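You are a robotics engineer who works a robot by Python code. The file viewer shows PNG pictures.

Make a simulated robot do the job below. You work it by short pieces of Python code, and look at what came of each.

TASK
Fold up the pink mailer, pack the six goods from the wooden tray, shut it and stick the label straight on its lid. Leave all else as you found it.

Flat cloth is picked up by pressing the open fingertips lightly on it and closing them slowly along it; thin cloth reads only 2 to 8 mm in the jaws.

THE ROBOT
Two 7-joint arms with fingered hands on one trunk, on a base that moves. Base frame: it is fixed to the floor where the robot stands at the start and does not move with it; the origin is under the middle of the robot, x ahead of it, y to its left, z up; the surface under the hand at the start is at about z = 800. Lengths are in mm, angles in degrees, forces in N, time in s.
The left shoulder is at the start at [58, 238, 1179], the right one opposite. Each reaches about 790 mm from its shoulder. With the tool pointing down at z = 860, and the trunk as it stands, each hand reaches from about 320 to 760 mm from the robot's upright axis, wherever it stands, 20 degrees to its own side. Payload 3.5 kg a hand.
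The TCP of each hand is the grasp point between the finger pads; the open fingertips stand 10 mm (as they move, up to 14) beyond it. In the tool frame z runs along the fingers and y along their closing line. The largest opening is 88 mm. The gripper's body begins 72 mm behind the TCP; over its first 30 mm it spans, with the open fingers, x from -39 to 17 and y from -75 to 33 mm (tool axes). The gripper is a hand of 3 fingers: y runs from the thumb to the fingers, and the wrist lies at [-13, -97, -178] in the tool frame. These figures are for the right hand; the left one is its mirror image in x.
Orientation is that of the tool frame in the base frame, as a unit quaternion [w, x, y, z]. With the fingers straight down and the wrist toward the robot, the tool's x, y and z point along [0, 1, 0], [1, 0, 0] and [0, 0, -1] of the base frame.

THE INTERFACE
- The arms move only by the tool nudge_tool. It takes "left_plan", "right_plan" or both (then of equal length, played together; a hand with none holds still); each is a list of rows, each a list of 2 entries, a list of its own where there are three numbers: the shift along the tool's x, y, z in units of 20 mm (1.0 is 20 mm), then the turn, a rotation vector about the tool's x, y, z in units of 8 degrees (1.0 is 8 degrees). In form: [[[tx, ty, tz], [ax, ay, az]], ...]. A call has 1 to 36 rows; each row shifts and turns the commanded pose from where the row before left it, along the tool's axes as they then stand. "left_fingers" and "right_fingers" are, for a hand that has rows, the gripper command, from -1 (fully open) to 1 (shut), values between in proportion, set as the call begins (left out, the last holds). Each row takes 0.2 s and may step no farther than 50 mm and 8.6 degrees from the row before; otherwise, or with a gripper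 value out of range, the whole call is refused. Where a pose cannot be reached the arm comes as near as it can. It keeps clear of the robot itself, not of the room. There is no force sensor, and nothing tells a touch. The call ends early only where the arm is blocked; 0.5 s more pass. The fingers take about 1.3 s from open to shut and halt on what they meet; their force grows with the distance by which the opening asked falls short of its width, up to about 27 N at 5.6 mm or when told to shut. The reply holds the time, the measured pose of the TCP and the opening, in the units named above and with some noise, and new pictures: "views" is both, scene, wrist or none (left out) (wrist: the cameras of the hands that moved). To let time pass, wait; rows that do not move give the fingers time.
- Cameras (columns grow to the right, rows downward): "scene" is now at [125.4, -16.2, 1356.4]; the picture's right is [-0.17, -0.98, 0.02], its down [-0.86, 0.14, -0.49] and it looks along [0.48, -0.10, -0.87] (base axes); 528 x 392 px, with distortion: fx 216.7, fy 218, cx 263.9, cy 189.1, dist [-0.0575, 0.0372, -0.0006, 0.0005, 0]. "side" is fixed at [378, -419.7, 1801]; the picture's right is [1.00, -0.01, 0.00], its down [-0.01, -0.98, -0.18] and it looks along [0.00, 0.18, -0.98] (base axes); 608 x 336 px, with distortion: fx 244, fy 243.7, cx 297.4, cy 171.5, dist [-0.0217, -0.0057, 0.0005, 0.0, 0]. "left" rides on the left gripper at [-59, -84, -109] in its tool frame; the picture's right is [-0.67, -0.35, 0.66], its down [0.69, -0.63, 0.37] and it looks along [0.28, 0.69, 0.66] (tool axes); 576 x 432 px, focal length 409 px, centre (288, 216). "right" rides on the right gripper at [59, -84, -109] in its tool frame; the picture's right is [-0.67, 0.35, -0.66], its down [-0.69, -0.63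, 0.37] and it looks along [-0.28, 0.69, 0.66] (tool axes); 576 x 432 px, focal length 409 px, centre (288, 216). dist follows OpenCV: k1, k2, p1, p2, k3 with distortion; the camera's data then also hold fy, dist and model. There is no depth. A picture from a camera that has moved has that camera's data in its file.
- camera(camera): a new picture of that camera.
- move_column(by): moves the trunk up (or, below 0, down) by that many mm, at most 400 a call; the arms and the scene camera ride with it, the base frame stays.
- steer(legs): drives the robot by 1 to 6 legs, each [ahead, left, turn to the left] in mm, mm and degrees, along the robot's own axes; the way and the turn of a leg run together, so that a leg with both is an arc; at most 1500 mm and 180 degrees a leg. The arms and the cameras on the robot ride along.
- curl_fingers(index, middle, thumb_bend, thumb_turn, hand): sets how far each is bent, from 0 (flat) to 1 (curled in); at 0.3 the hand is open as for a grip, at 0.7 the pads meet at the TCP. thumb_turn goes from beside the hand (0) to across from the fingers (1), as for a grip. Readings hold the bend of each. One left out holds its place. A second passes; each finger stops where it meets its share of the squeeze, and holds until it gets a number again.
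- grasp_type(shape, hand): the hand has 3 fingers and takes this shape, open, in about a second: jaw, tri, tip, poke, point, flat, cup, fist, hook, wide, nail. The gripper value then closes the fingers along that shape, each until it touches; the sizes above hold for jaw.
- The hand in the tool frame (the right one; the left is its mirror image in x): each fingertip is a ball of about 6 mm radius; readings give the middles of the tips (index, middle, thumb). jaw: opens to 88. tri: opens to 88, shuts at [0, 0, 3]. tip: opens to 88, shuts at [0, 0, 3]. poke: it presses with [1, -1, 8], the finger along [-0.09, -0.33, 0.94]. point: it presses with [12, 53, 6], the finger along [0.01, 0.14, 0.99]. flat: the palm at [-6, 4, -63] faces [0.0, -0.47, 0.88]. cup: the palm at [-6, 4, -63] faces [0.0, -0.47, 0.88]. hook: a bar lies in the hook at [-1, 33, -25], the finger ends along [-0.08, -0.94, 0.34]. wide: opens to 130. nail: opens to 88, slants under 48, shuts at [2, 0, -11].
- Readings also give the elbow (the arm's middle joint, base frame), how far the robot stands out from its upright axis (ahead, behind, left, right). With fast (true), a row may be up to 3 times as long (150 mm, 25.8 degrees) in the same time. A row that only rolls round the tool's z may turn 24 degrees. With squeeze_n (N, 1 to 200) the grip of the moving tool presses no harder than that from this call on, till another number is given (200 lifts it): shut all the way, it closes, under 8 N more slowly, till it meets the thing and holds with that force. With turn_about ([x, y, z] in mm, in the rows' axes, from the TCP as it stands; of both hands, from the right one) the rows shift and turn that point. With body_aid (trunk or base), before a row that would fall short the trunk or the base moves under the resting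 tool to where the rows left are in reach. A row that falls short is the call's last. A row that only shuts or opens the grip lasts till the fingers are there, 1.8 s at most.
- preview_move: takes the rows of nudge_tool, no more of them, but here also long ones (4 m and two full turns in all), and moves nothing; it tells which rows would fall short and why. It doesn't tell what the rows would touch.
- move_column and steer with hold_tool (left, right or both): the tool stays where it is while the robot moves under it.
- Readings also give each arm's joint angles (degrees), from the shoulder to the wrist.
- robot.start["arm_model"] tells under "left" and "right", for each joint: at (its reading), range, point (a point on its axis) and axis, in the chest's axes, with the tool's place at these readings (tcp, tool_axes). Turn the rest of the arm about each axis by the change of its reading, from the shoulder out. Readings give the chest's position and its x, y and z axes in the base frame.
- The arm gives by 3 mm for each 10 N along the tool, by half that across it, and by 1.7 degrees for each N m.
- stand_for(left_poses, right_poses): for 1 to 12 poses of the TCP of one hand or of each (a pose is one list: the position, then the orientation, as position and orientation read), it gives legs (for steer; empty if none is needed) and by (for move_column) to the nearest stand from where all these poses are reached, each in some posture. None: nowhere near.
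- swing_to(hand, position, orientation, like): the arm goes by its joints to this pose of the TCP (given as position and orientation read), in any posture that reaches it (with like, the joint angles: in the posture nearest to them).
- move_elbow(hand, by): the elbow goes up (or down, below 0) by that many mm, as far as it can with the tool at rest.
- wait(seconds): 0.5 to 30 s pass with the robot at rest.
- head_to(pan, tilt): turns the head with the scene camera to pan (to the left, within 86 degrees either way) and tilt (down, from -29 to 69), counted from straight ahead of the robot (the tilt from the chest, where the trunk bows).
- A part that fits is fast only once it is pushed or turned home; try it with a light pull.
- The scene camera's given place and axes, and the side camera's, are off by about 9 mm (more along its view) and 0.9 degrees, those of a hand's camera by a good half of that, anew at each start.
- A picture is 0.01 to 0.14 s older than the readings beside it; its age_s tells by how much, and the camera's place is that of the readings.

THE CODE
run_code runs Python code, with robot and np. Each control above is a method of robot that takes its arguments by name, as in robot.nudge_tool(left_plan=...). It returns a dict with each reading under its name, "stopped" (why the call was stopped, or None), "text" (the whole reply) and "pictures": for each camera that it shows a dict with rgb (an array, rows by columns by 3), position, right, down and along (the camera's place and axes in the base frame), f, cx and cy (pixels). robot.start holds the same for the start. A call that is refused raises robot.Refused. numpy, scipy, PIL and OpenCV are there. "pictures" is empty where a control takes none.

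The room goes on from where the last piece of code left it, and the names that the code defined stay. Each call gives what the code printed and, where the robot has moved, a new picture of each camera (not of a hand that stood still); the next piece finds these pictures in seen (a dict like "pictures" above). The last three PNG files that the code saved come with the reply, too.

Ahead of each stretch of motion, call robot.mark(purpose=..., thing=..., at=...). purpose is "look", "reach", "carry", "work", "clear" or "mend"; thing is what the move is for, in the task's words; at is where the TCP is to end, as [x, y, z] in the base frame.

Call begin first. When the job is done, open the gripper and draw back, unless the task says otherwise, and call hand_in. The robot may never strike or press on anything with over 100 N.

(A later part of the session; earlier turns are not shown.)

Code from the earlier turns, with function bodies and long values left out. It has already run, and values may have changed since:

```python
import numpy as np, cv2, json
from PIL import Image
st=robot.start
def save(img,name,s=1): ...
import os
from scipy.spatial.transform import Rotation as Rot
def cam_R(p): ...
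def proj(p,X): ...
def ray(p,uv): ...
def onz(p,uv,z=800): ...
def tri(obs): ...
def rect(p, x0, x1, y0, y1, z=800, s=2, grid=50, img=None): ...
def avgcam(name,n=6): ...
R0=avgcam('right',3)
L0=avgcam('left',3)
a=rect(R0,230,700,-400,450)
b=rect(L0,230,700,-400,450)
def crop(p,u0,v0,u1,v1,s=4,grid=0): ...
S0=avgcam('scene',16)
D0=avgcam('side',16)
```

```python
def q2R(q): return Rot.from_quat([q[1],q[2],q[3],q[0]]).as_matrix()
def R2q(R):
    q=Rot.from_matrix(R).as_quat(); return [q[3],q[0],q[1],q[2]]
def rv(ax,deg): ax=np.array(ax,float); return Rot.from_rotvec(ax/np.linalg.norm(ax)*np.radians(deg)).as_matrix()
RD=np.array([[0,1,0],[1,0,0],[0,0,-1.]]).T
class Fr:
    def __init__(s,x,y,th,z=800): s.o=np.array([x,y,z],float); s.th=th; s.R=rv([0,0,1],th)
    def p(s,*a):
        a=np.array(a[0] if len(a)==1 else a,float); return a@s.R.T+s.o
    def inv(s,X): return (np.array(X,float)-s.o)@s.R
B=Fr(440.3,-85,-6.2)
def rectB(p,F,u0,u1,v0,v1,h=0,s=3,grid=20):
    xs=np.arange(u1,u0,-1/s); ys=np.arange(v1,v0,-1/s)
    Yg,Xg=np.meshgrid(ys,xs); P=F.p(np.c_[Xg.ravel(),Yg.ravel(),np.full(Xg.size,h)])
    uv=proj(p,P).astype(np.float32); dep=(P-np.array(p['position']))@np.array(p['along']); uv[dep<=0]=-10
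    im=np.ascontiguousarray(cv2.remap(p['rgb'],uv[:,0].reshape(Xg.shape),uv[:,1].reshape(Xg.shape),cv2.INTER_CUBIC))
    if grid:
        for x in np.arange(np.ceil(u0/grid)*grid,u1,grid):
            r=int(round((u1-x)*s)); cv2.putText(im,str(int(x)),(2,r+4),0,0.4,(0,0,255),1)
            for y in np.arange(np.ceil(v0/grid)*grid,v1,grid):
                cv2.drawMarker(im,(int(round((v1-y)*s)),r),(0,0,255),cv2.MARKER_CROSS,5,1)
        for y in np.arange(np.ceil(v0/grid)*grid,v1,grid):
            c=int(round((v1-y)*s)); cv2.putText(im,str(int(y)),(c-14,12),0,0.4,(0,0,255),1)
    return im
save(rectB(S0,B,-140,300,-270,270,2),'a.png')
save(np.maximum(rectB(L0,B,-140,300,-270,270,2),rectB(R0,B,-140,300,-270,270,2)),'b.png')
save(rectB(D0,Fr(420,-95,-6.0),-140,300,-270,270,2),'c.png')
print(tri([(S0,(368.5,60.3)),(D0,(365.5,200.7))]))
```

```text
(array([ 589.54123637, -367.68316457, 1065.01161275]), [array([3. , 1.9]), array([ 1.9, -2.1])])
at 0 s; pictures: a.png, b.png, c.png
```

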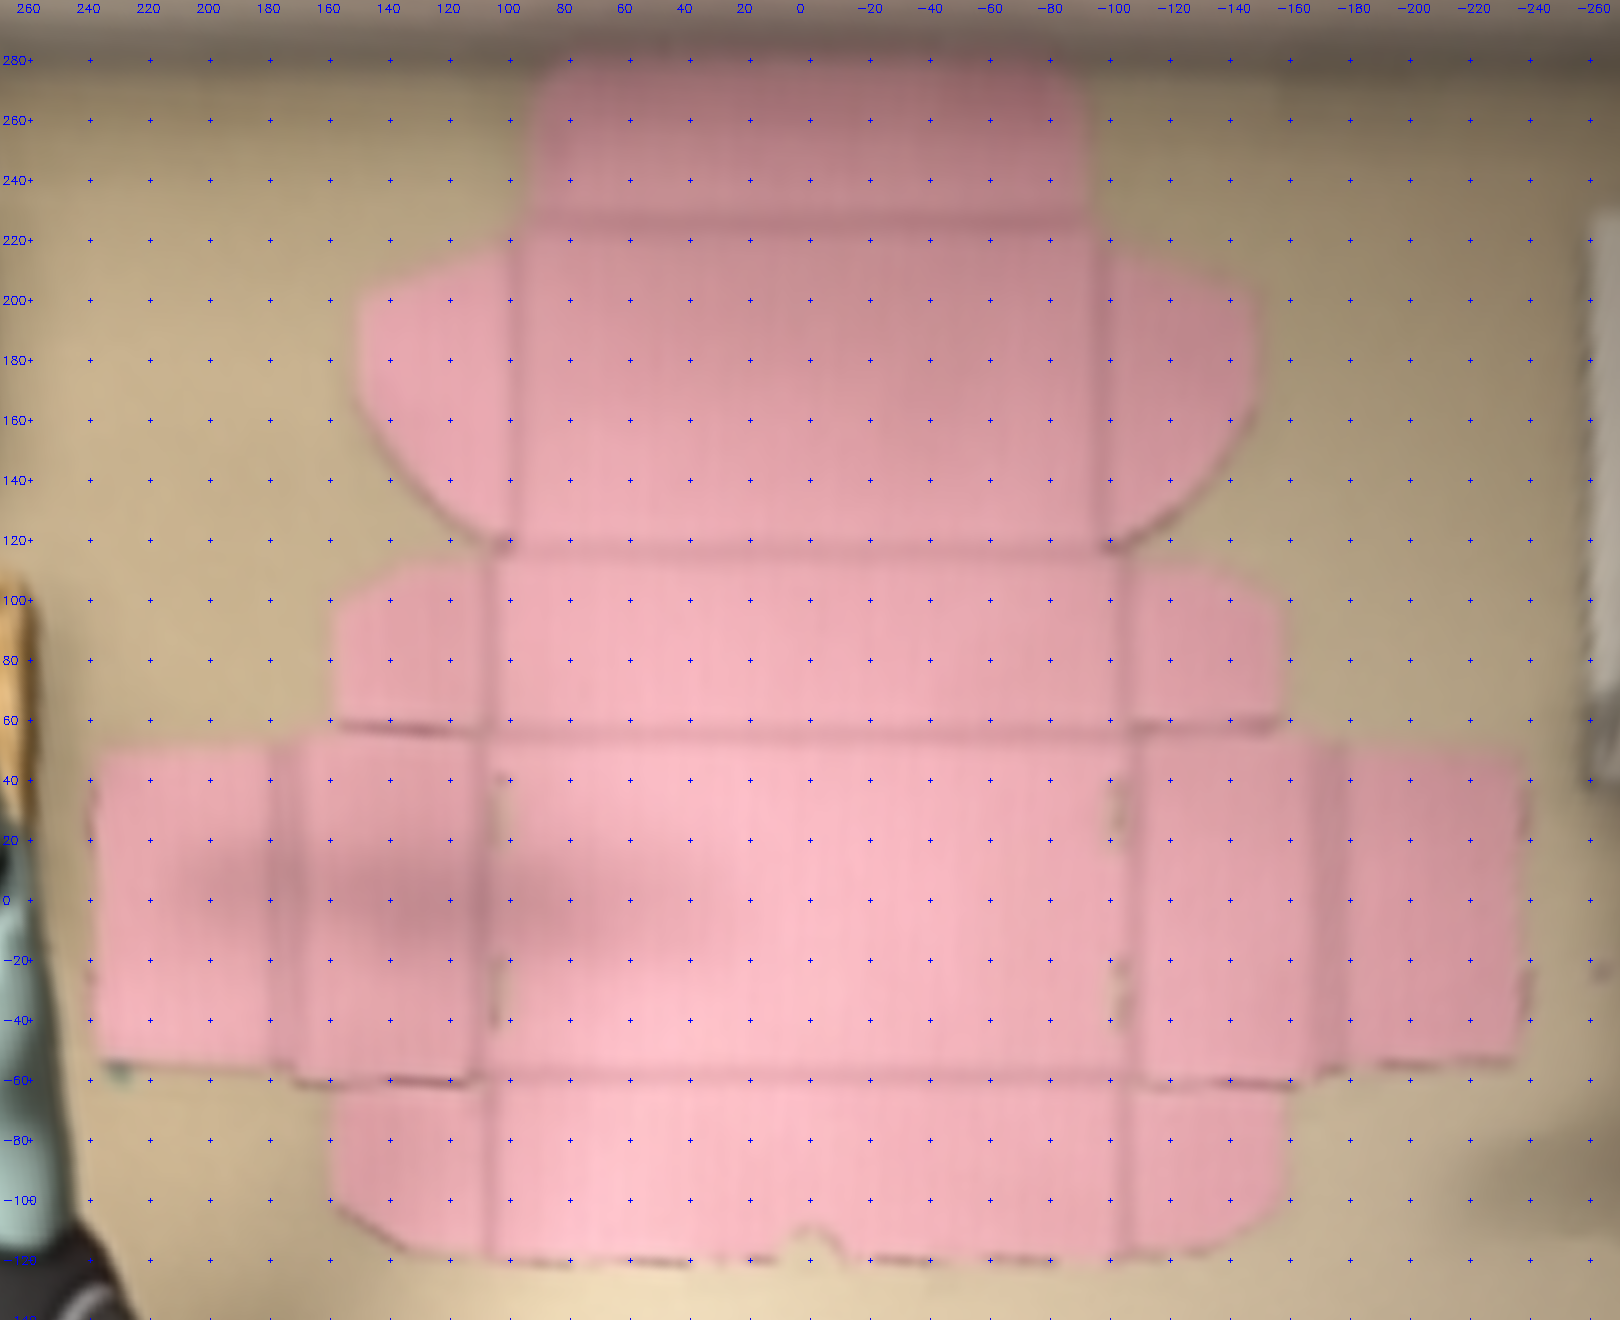

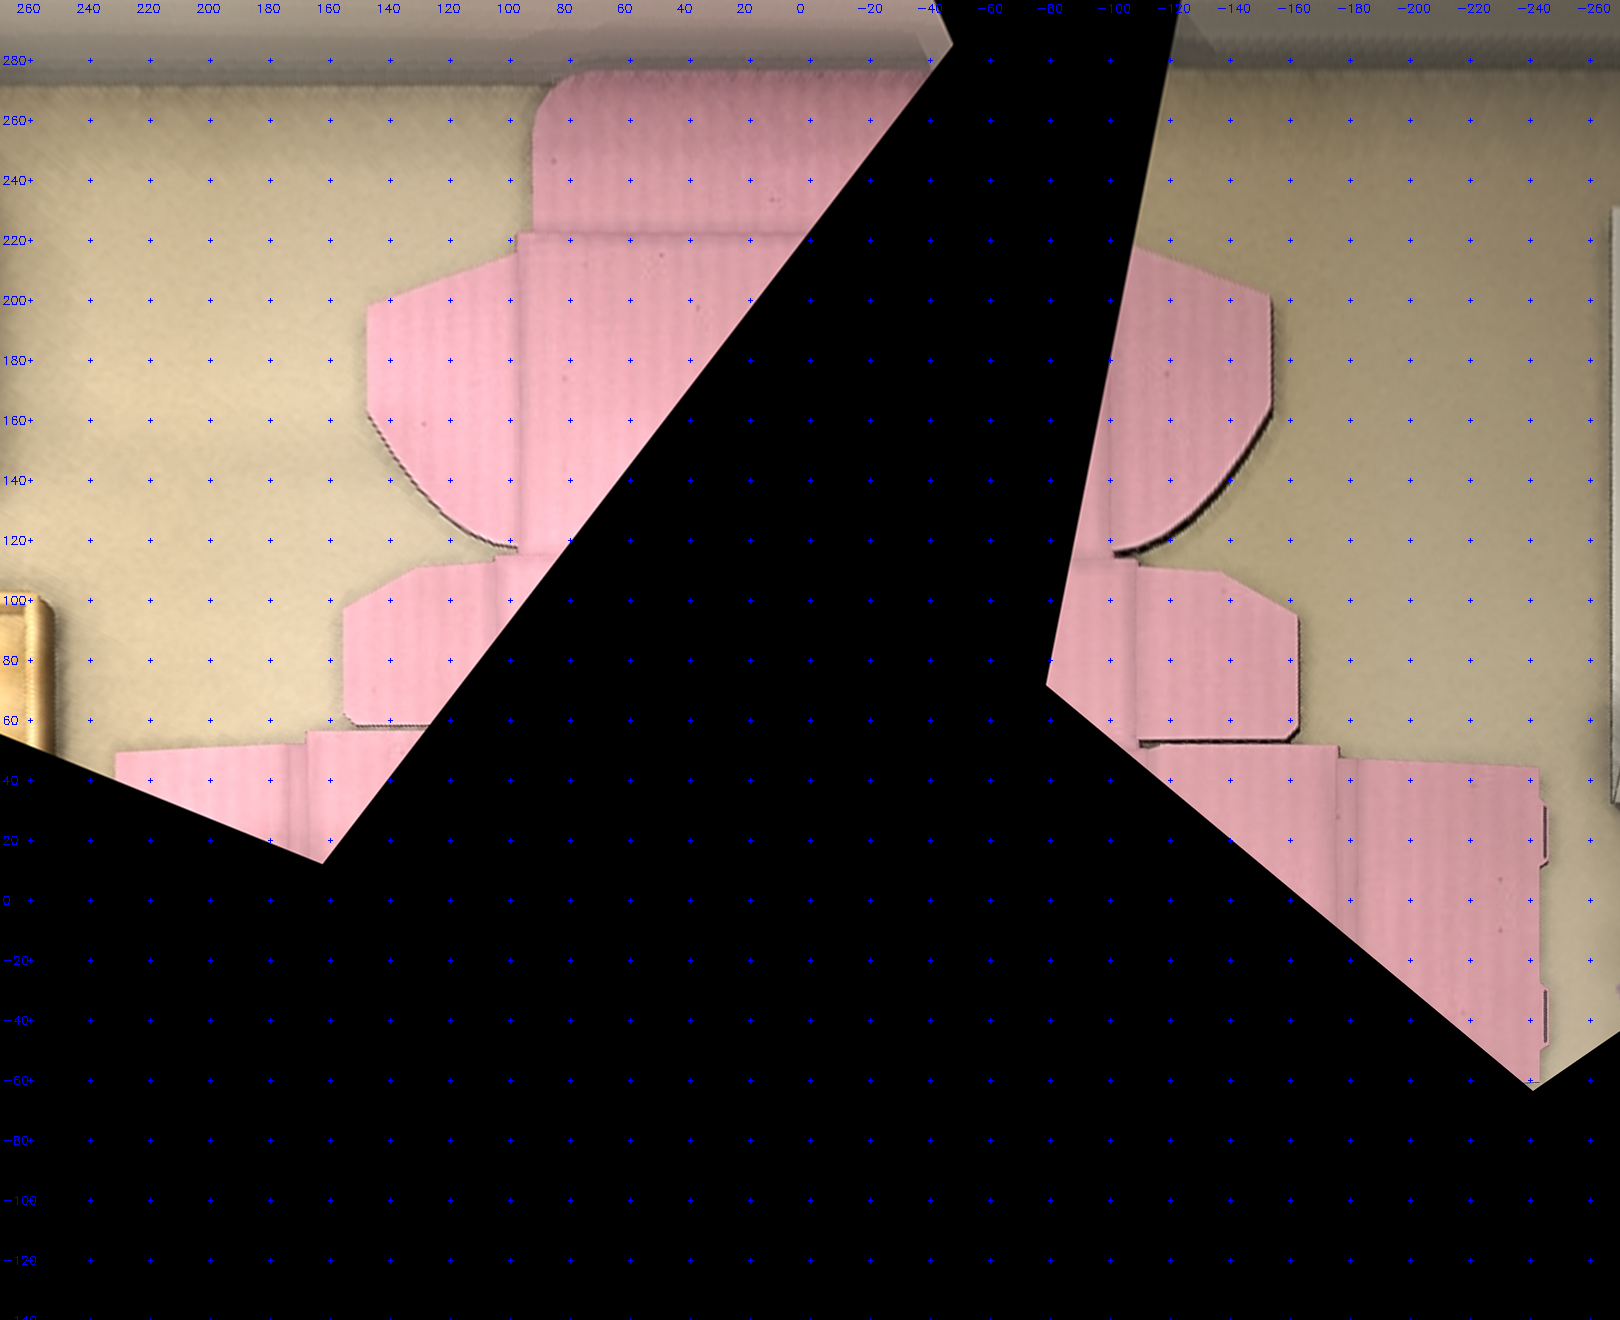

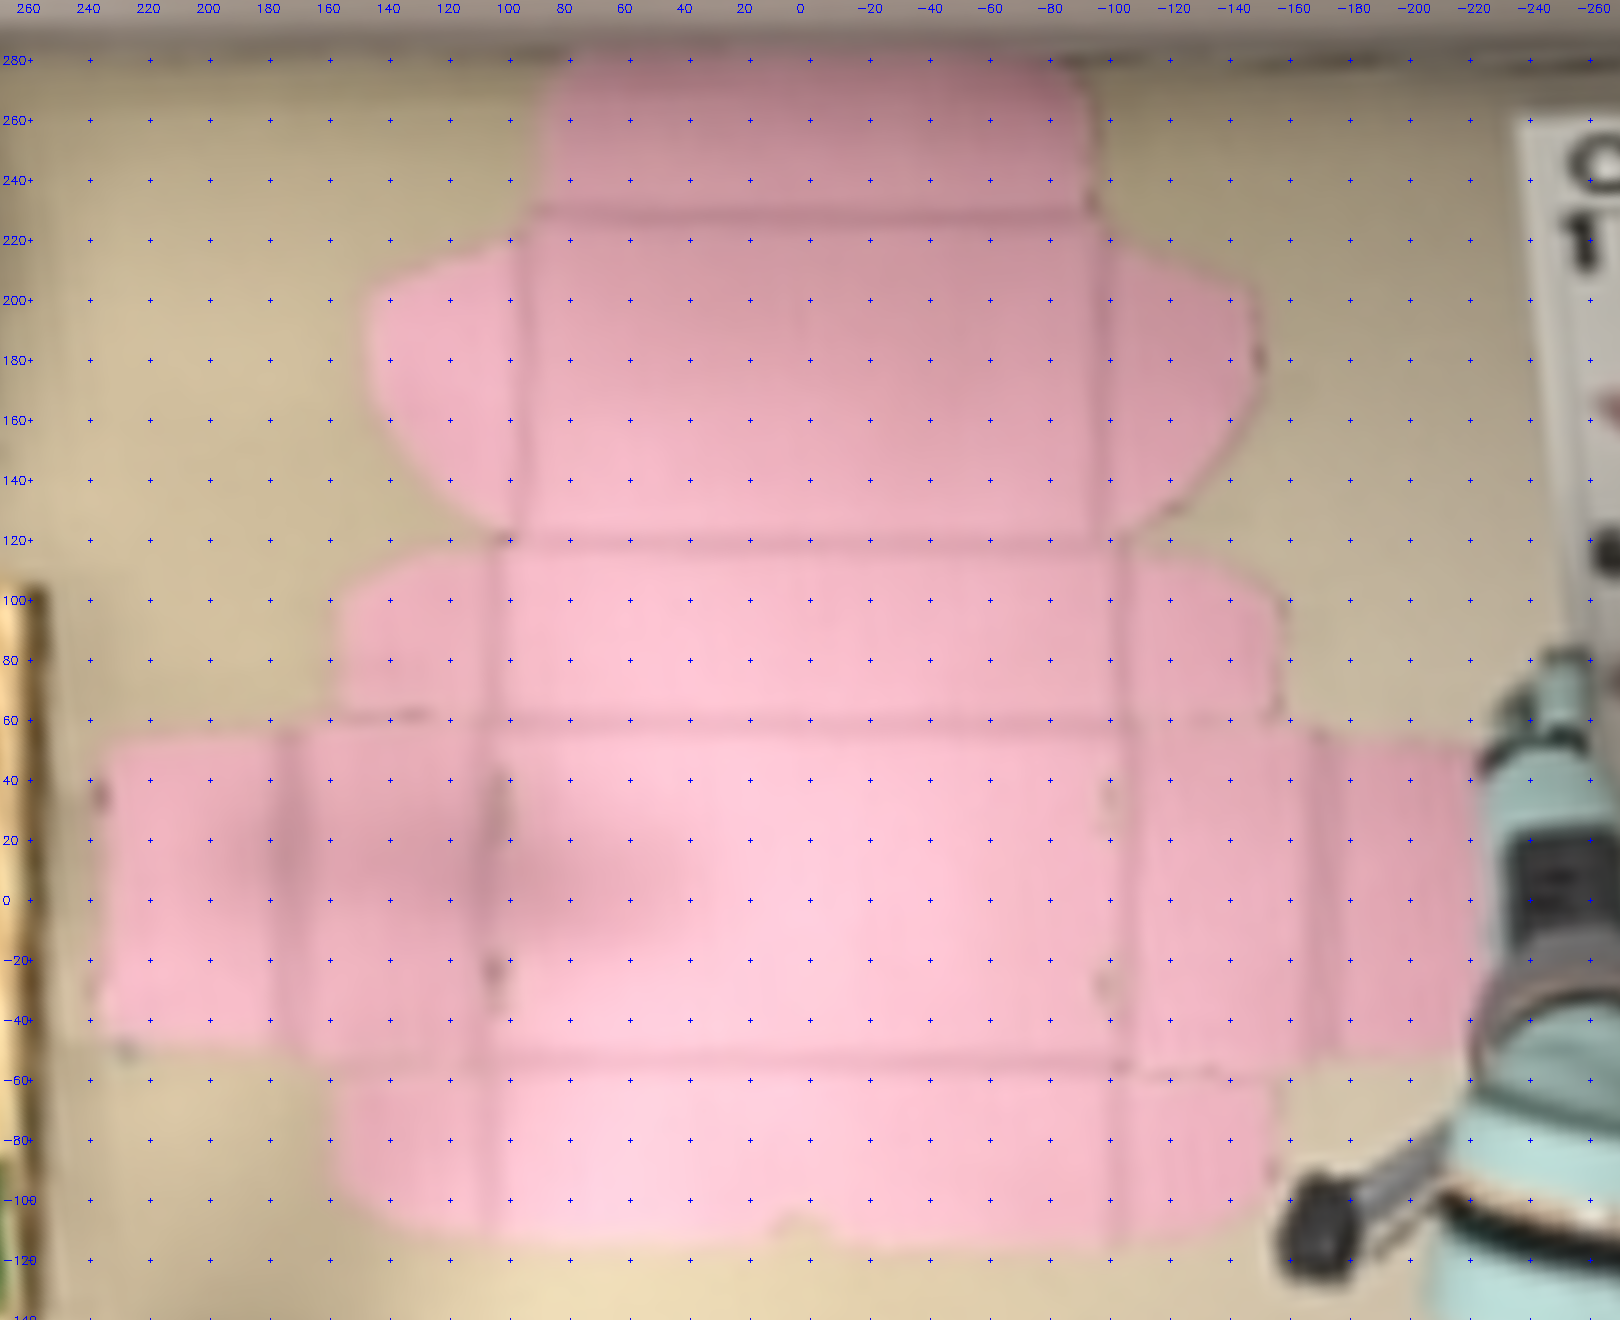

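```python
from scipy.optimize import least_squares
from scipy.spatial.transform import Slerp
AM=st['arm_model']; LAST=dict(st); LOG=[]
CMD={h:(np.array(st[h+'_position'],float),RD.copy()) for h in('left','right')}
def meas(h): return np.array(LAST[h+'_position'],float),q2R(LAST[h+'_orientation'])
def upd(r):
    for k,v in r.items():
        if k not in('pictures','text'): LAST[k]=v
    return r
def fk(h,q,chest=None,frames=False):
    m=AM[h]; R=np.eye(3); t=np.zeros(3); pts=[]
    for i in range(7):
        a=np.array(m['axis'][i]);p=np.array(m['point'][i]); pts.append(R@p+t)
        Ri=rv(a,q[i]-m['at'][i]); t=t+R@(p-Ri@p); R=R@Ri
    P=R@np.array(m['tcp'])+t; T=R@np.array(m['tool_axes']).T
    cp=np.array(LAST['chest position']) if chest is None else chest; C=np.array(LAST['chest axes']).T
    if frames: return C@P+cp,C@T,np.array(pts)@C.T+cp
    return C@P+cp,C@T
def ik(h,P,R,q0=None,chest=None,w=0.02):
    q0=np.array(LAST[h+'_joint angles'] if q0 is None else q0,float); rg=np.array(AM[h]['range'])
    def f(q):
        p,r=fk(h,q,chest); return np.r_[p-P,200*Rot.from_matrix(r@R.T).as_rotvec(),w*(q-q0)]
    s=least_squares(f,np.clip(q0,rg[:,0]+3.1,rg[:,1]-3.1),bounds=(rg[:,0]+3,rg[:,1]-3))
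    return s.x,np.linalg.norm(s.fun[:3]),np.degrees(np.linalg.norm(s.fun[3:6])/200)
def ang(Ra,Rb): return np.degrees(np.linalg.norm(Rot.from_matrix(Ra.T@Rb).as_rotvec()))
def seg(a,b,vs=35,ws=7.5,n=None,ease=False):
    if n is None:
        n=max(np.linalg.norm(b[0]-a[0])/vs,ang(a[1],b[1])/ws)
        n=int(np.ceil(max(n*(1.35 if ease else 1),1)-1e-6))
    sl=Slerp([0,1],Rot.from_matrix([a[1],b[1]])); out=[]
    for i in range(1,n+1):
        t=i/n
        if ease: t=0.35*t+0.65*(3*t*t-2*t**3)
        out.append((a[0]+(b[0]-a[0])*t,sl(t).as_matrix()))
    return out
def path(h,wps,vs=35,ws=7.5,start=None):
    a=CMD[h] if start is None else start; out=[]
    for w in wps:
        b=(np.array(w[0],float),w[1]); out+=seg(a,b,w[2] if len(w)>2 else vs,ws); a=b
    return out
def rows(h,poses):
    p,R=CMD[h]; out=[]
    for P,Q in poses:
        out.append([list(map(float,R.T@(P-p)/20)),list(map(float,np.degrees(Rot.from_matrix(R.T@Q).as_rotvec())/8))]); p,R=P,Q
    return out
def pad(L,Rr,mode='end'):
    if L and Rr:
        n=max(len(L),len(Rr)); L=L+[L[-1]]*(n-len(L)); Rr=Rr+[Rr[-1]]*(n-len(Rr))
    return L,Rr
def status(hs=('left','right')):
    for h in hs:
        p,R=meas(h); d=p-CMD[h][0]
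        print(h,'B',B.inv(p).round(1),'err',(d@B.R).round(1),'aerr',np.degrees(Rot.from_matrix(R@CMD[h][1].T).as_rotvec()@B.R).round(1),'gap',LAST[h+'_finger_gap'],'bend',LAST[h+'_bend'],'q',LAST[h+'_joint angles'],'elb',LAST[h+'_elbow'])
        print('   tips(B)',tips(h).round(1).tolist(),'tool',LAST[h+'_fingertips'])
def tips(h):
    p,R=meas(h); return B.inv(np.array(LAST[h+'_fingertips'])@R.T+p)
def go(L=None,R=None,lf=None,rf=None,views=None,quiet=False,**kw):
    L,R=pad(L,R); n=len(L or R); r=None
    for i in range(0,n,36):
        a=dict(kw)
        if L: a['left_plan']=rows('left',L[i:i+36])
        if R: a['right_plan']=rows('right',R[i:i+36])
        if lf is not None and i==0: a['left_fingers']=float(lf)
        if rf is not None and i==0: a['right_fingers']=float(rf)
        if views and i+36>=n: a['views']=views
        r=upd(robot.nudge_tool(**a))
        if L: CMD['left']=L[i:i+36][-1]
        if R: CMD['right']=R[i:i+36][-1]
        LOG.append(dict(LAST))
        if r['stopped']:
            print('STOPPED',r['stopped']); print(r['text']); break
    if not quiet: print('t',LAST['time']); status([h for h,x in(('left',L),('right',R)) if x])
    return r
def prev(L=None,R=None):
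    L,R=pad(L,R); a={}
    def thin(x): 
        if len(x)<=36: return x
        idx=np.unique(np.linspace(0,len(x)-1,36).round().astype(int)); return [x[i] for i in idx]
    if L: a['left_plan']=rows('left',thin(L))
    if R: a['right_plan']=rows('right',thin(R))
    r=robot.preview_move(**a); print(r['text'][:1500]); return r
def ori(yaw,pitch=0,roll=0,F=None):
    # yaw: direction of tool y from +u (left positive); pitch>0: tool z tips toward tool y's heading; roll: about that heading
    F=B if F is None else F
    return F.R@rv([0,0,1],yaw)@rv([1,0,0],roll)@rv([0,1,0],-pitch)@RD
def gv(gap): return float(np.clip(1-2*gap/88,-1,1))
for h in('left','right'): print(fk(h,LAST[h+'_joint angles'],frames=True))
Lh=(B.p(0,55,50),ori(-75)); Rh=(B.p(-118,-70,45),ori(35,15))
for h,T in(('left',Lh),('right',Rh)):
    q,e1,e2=ik(h,*T); print(h,q.round(),e1,e2,fk(h,q,frames=True)[2].round())
r=prev(path('left',[Lh]),path('right',[Rh]))
```

```text
(array([ 521.87524926,   92.68953764, 1026.03242557]), array([[ 8.65168202e-04,  9.99936408e-01,  1.73761226e-03],
       [ 1.00000265e+00, -8.66859662e-04, -7.70832401e-04],
       [-7.80152530e-04,  1.73850658e-03, -9.99939773e-01]]), array([[  41.44747   ,  173.6063    , 1173.36837   ],
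       [  57.4153098 ,  238.89532176, 1178.54616562],
       [ 111.30084424,  212.1340509 , 1111.17010515],
       [ 257.91240059,  143.89498703,  972.89913899],
       [ 326.88365893,  124.89136133, 1036.85040784],
       [ 424.69608868,  105.56461642, 1203.74081459],
       [ 457.85280322,  105.48665735, 1159.81864881]]))
(array([ 413.99641385, -347.03986344,  896.19716603]), array([[-0.00109345,  0.99998017,  0.00227907],
       [ 1.00000613,  0.0011151 , -0.00139033],
       [-0.0014598 ,  0.00227962, -0.99998701]]), array([[  41.40344   , -172.39452   , 1173.32274   ],
       [  45.23868531, -239.69436321, 1173.29156353],
       [  51.19274023, -328.77461773, 1159.72459706],
       [  92.79113598, -533.61394394, 1119.98450628],
       [ 176.79753745, -492.11550224, 1099.51524878],
       [ 316.68615145, -359.56507197, 1073.86127773],
       [ 349.84915872, -359.55526733, 1029.94379244]]))
left [  33.  -12.   -8.   91.   67. -120.  -11.] 0.01040159046393822 0.0037176444592765838 [[  41.  174. 1173.]
 [  53.  240. 1175.]
 [  87.  217. 1095.]
 [ 193.  156.  921.]
 [ 281.  123.  938.]
 [ 444.   67. 1028.]
 [ 449.   35.  984.]]
right [-22. -15.  -4. 141.  46. -88. -16.] 2.660128299975207 0.23137761063247095 [[  41. -172. 1173.]
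 [  34. -239. 1176.]
 [  -3. -214. 1098.]
 [ -65. -155.  902.]
 [  29. -173.  913.]
 [ 201. -221.  989.]
 [ 239. -200.  955.]]
every row is in reach
left fingertips at the last pose, as now bent (base frame): [[448.0, -79.0, 850.0], [462.0, -78.0, 849.0], [438.0, 20.0, 851.0]]
right fingertips at the last pose, as now bent (base frame): [[354.0, -113.0, 856.0], [362.0, -125.0, 856.0], [273.0, -164.0, 832.0]]
at 0 s; pictures: scene, side
```

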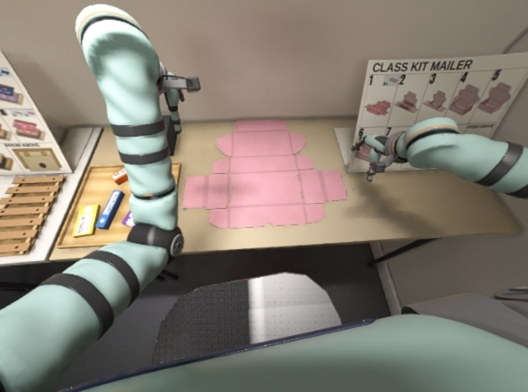

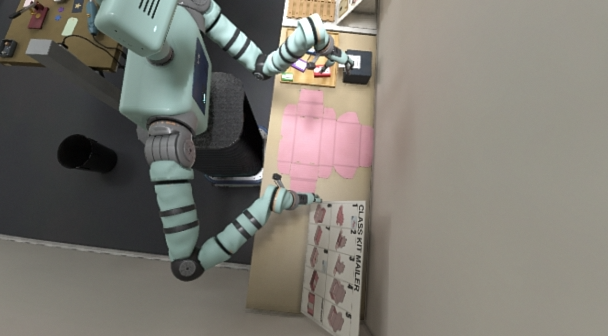

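```python
PIC=[]  # (hand, picture, tool pose)
def snap(h,n=2):
    p=avgcam(h,n); p['tool']=meas(h); p['hand']=h; p['tips']=np.array(LAST[h+'_fingertips']); PIC.append(p); return p
for h,p in(('left',L0),('right',R0)):
    p['tool']=(np.array(st[h+'_position']),q2R(st[h+'_orientation'])); p['hand']=h; p['tips']=np.array(st[h+'_fingertips']); PIC.append(p)
Lh=(B.p(0,55,45),ori(-75)); Rh=(B.p(-112,-62,40),ori(45,15))
robot.mark(purpose='reach',thing='pink mailer: floor (left hand) and front wall (right hand)',at=list(Rh[0]))
r=upd(robot.grasp_type(shape='nail',hand='right')); print(r['text'])
Lp=seg(CMD['left'],Lh,n=12); Rp=seg(CMD['right'],Rh,n=12)
r=go(Lp[:7],Rp[:7],lf=gv(56),rf=gv(36))
a=snap('left');b=snap('right')
save(a['rgb'],'a.png',2);save(b['rgb'],'b.png',2)
```

```text
time: 0.9
left_position: [524.5, 91.4, 1023.7]
left_orientation: [-0.002, 0.708, 0.707, 0.0]
left_finger_gap: 88.1
left_shape: jaw
left_bend: [0.3, 0.3, 0.3, 0.97]
left_fingertips: [[-4.9, 48.5, 2.0], [8.4, 50.2, 3.0], [-0.2, -50.2, 0.8]]
left_joint angles: [50.2, -11.7, 1.7, 108.2, 41.8, -147.5, 65.8]
left_elbow: [259.3, 142.6, 973.8]
right_position: [416.9, -349.8, 894.9]
right_orientation: [-0.001, 0.707, 0.707, 0.0]
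right_finger_gap: 87.8
right_shape: nail
right_bend: [0.31, 0.9, 0.33, 0.97]
right_fingertips: [[0.4, 48.7, 1.9], [-7.7, -2.2, -34.6], [0.4, -48.7, 0.9]]
right_joint angles: [11.0, 81.4, -20.7, 127.1, 62.1, -67.4, 72.3]
right_elbow: [94.3, -535.2, 1119.4]
trunk travel left (down, up): [-253.0, 201.0]
robot x, y, heading: [-1.0, 4.8, 0.1]
stands out: [589.0, 230.0, 313.0, 606.0]
chest position: [4.5, -1.2, 1176.5]
chest axes: [[0.9939, 0.0002, -0.1107], [0.0, 1.0, 0.0016], [0.1107, -0.0016, 0.9938]]
head pan, tilt: [-10.1, 54.1]
t 3.6
left B [ 26.5 110.8 122.2] err [-0.6  2.   2.7] aerr [-0.2  0.   0.2] gap 57.8 bend [0.45, 0.45, 0.44, 1.0] q [41.1, 14.3, -24.4, 106.9, 69.3, -109.8, 37.0] elb [249.5, 274.7, 947.1]
   tips(B) [[48.5, 85.1, 118.4], [57.6, 94.9, 118.9], [-0.0, 133.3, 118.5]] tool [[-5.0, 33.5, 3.9], [8.4, 33.9, 3.3], [-0.4, -34.8, 3.7]]
right B [ -63.5 -145.9   62.2] err [-0.4  1.1 -0.6] aerr [-0.2  0.3  0.1] gap 36.9 bend [0.62, 0.93, 0.42, 1.0] q [6.7, 67.7, -30.0, 139.2, 40.3, -61.9, 62.2] elb [79.1, -513.9, 1047.9]
   tips(B) [[-44.7, -134.5, 76.9], [-67.2, -157.7, 100.7], [-86.6, -158.2, 70.0]] tool [[1.2, 23.9, -11.3], [-7.7, -3.1, -39.6], [0.6, -24.7, -11.5]]
at 4 s; pictures: scene, right, left, side, a.png, b.png
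```

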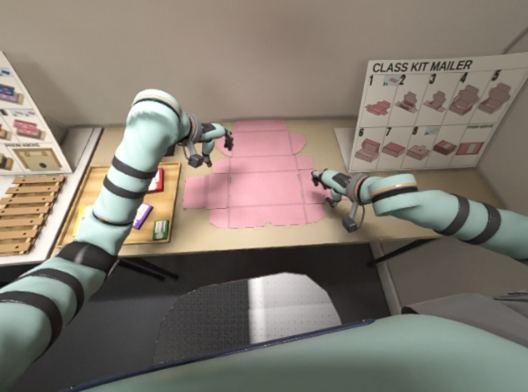

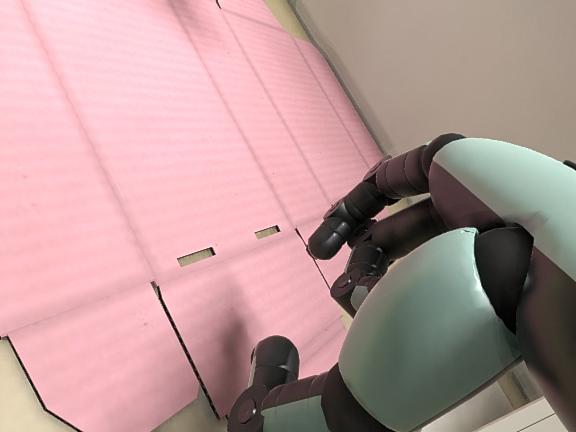

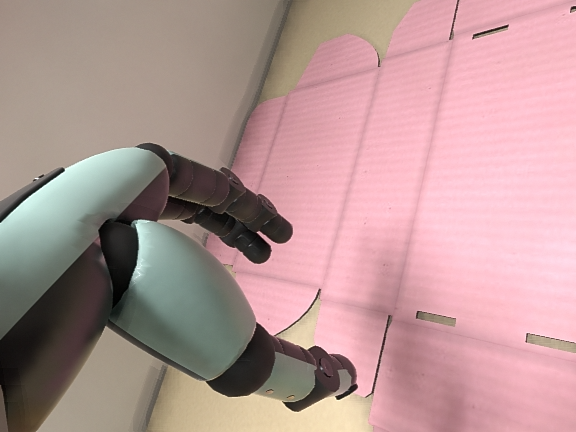

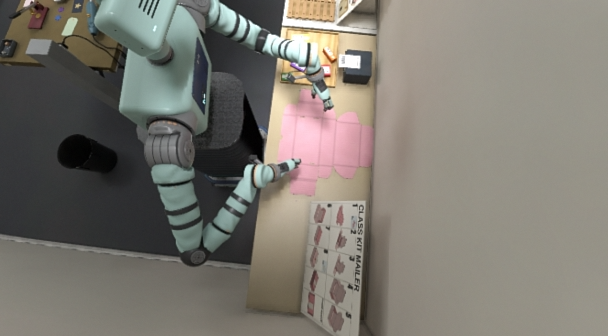

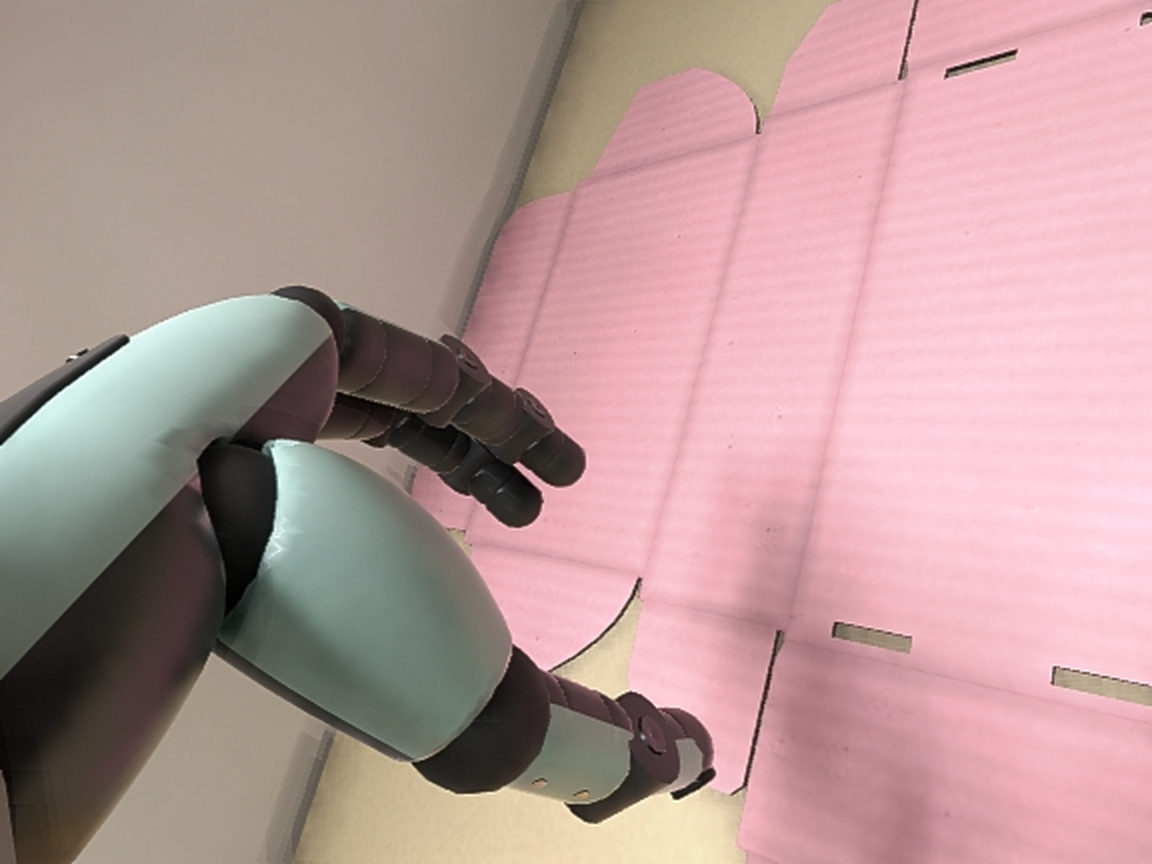

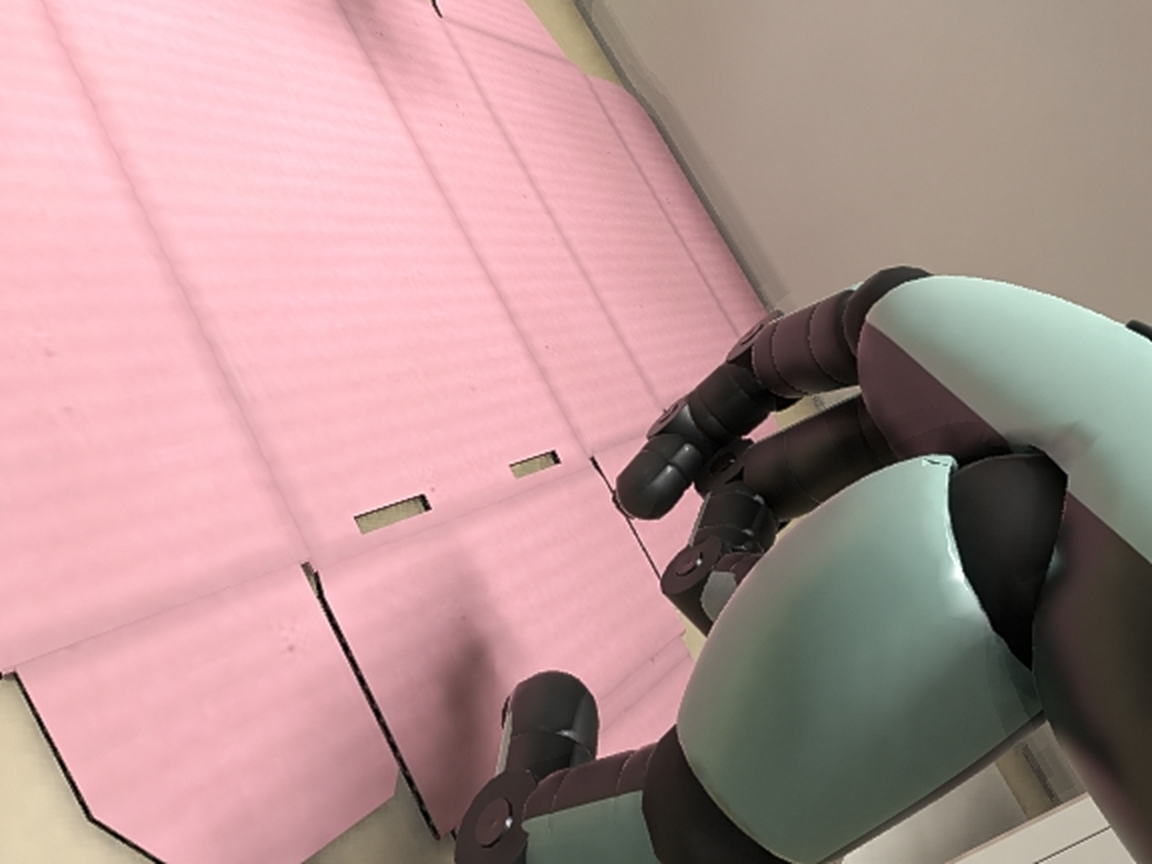

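```python
L1,R1=PIC[-2],PIC[-1]
S1=avgcam('scene',12); D1=avgcam('side',12)
def tool2px(p,X): P,R=p['tool']; return proj(p,np.atleast_2d(X)@R.T+P)
print(tool2px(L1,L1['tips']),tool2px(R1,R1['tips']))
save(np.hstack([crop(L1,260,312,380,432,6,20),crop(R1,210,312,330,432,6,20)]),'a.png')
save(crop(S1,340,110,528,180,8),'b.png')
save(np.hstack([crop(S1,50,150,190,255,6),crop(D1,270,10,385,115,6)]),'c.png')
```

```text
[[279.80198128 232.22543236]
 [257.72790922 252.2909874 ]
 [344.31190368 389.45299694]] [[318.28768206 236.63679651]
 [378.10982952 285.77429459]
 [271.56810059 345.98535675]]
at 4 s; pictures: a.png, b.png, c.png
```

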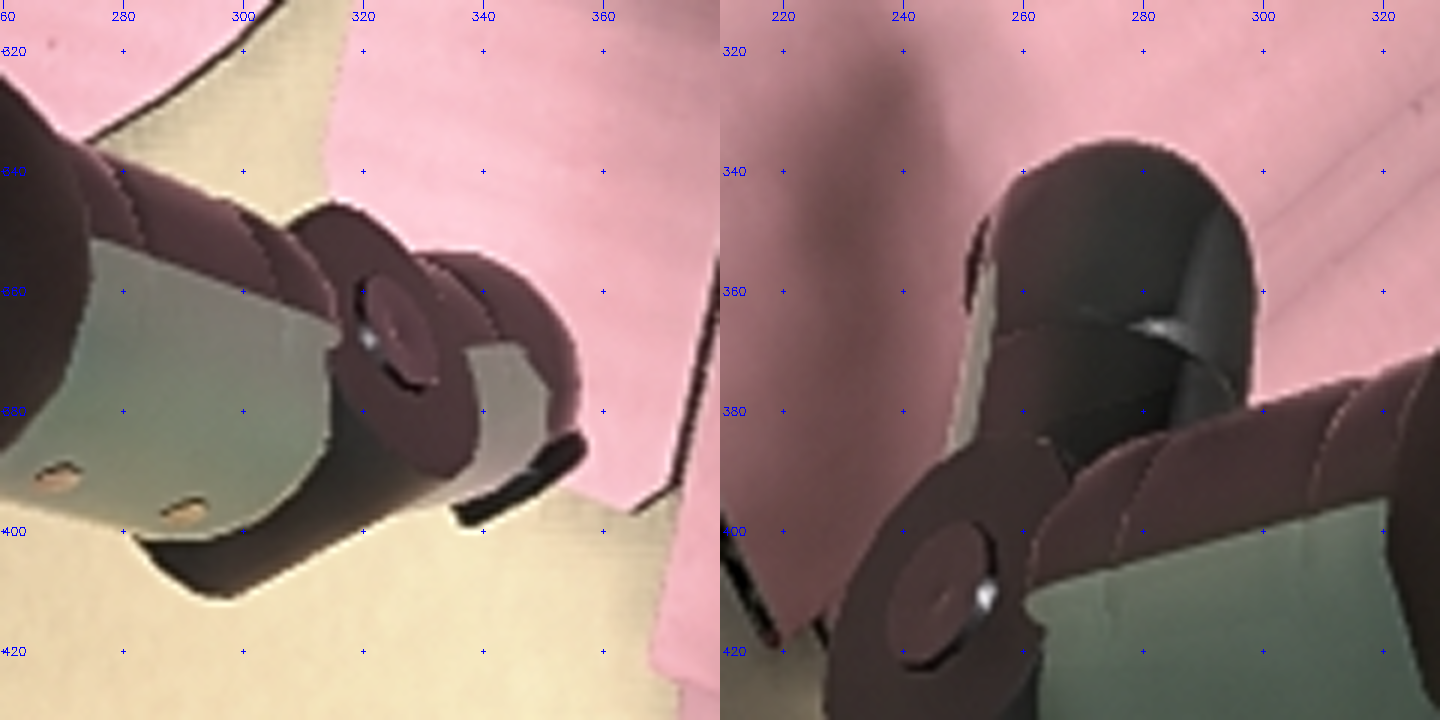

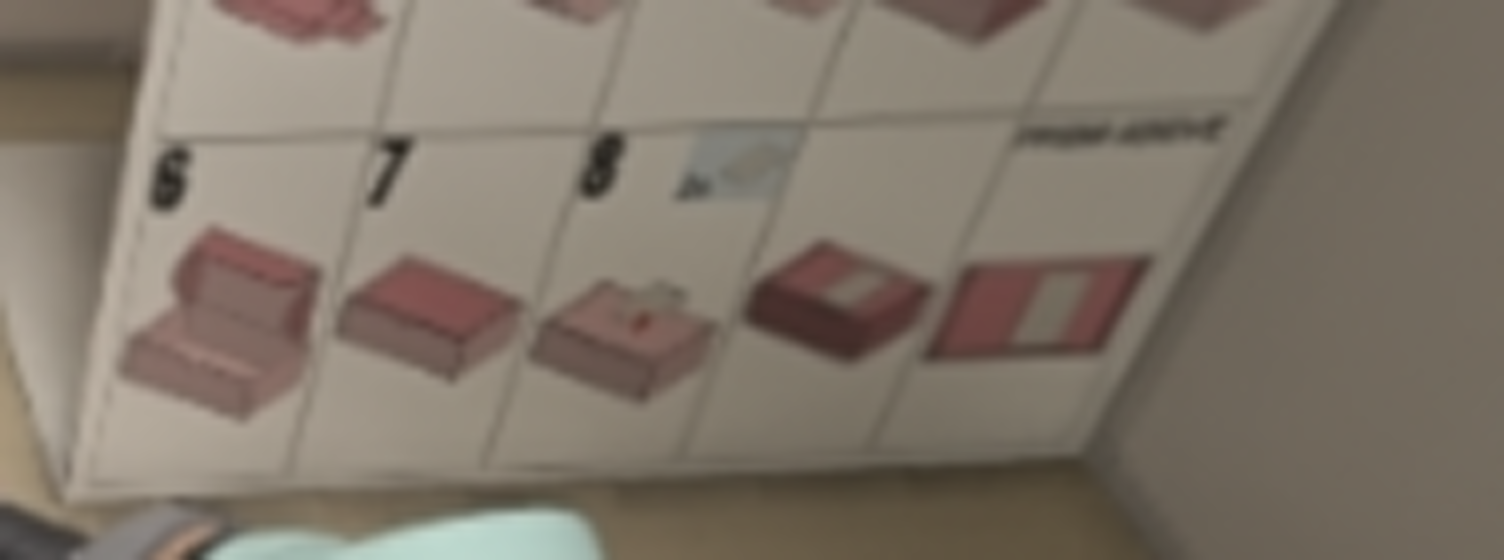

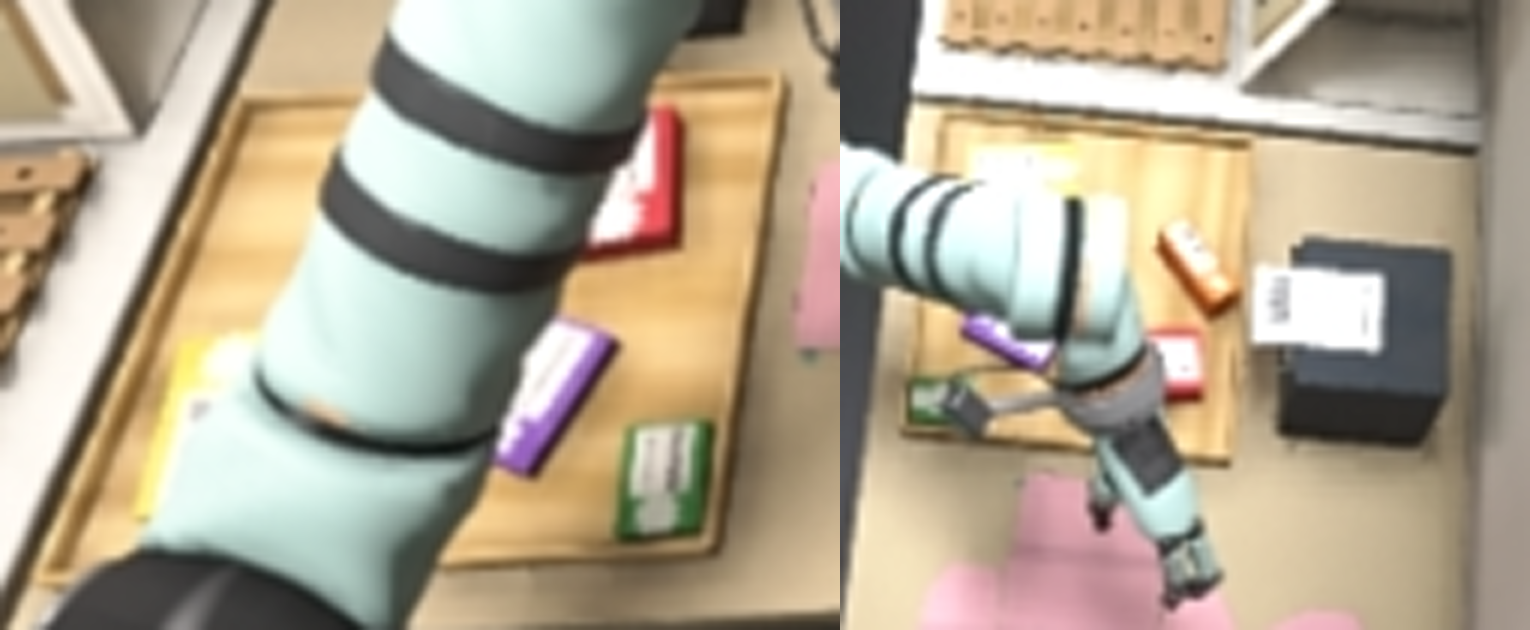

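```python
Lh=(B.p(0,58,35),ori(-75)); Rh=(B.p(-112,-55,28),ori(30,15))
Lp=seg(CMD['left'],Lh,n=6); Rp=seg(CMD['right'],Rh,n=6)
prev(Lp,Rp)
r=go(Lp,Rp)
L2=snap('left');R2=snap('right')
save(crop(L2,0,0,576,432,2.5,40),'a.png');save(crop(R2,0,0,576,432,2.5,40),'b.png')
```

```text
every row is in reach
left fingertips at the last pose, as now bent (base frame): [[446.0, -60.0, 833.0], [460.0, -59.0, 834.0], [441.0, 8.0, 834.0]]
right fingertips at the last pose, as now bent (base frame): [[340.0, -117.0, 845.0], [313.0, -139.0, 866.0], [297.0, -136.0, 834.0]]
t 5.8
left B [-1.1 59.2 38.5] err [-1.1  1.2  3.5] aerr [0.3 0.2 0. ] gap 58.3 bend [0.45, 0.45, 0.44, 1.0] q [41.1, 13.6, -33.5, 92.0, 79.9, -94.1, -2.9] elb [244.8, 265.2, 942.4]
   tips(B) [[2.7, 25.6, 34.4], [15.8, 28.7, 35.0], [-10.5, 92.8, 35.0]] tool [[-5.0, 33.5, 3.9], [8.4, 33.9, 3.3], [-0.4, -34.8, 3.7]]
right B [-111.4  -54.2   26.2] err [ 0.6  0.8 -1.8] aerr [-0.  -0.2 -0.1] gap 36.9 bend [0.62, 0.93, 0.42, 1.0] q [1.5, 44.1, -43.3, 140.0, 13.7, -71.4, 62.2] elb [44.8, -433.2, 942.6]
   tips(B) [[-94.6, -43.2, 43.4], [-119.2, -67.5, 63.6], [-135.0, -67.1, 30.8]] tool [[1.2, 23.9, -11.3], [-7.7, -3.1, -39.6], [0.6, -24.7, -11.5]]
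at 6 s; pictures: scene, right, left, side, a.png, b.png
```

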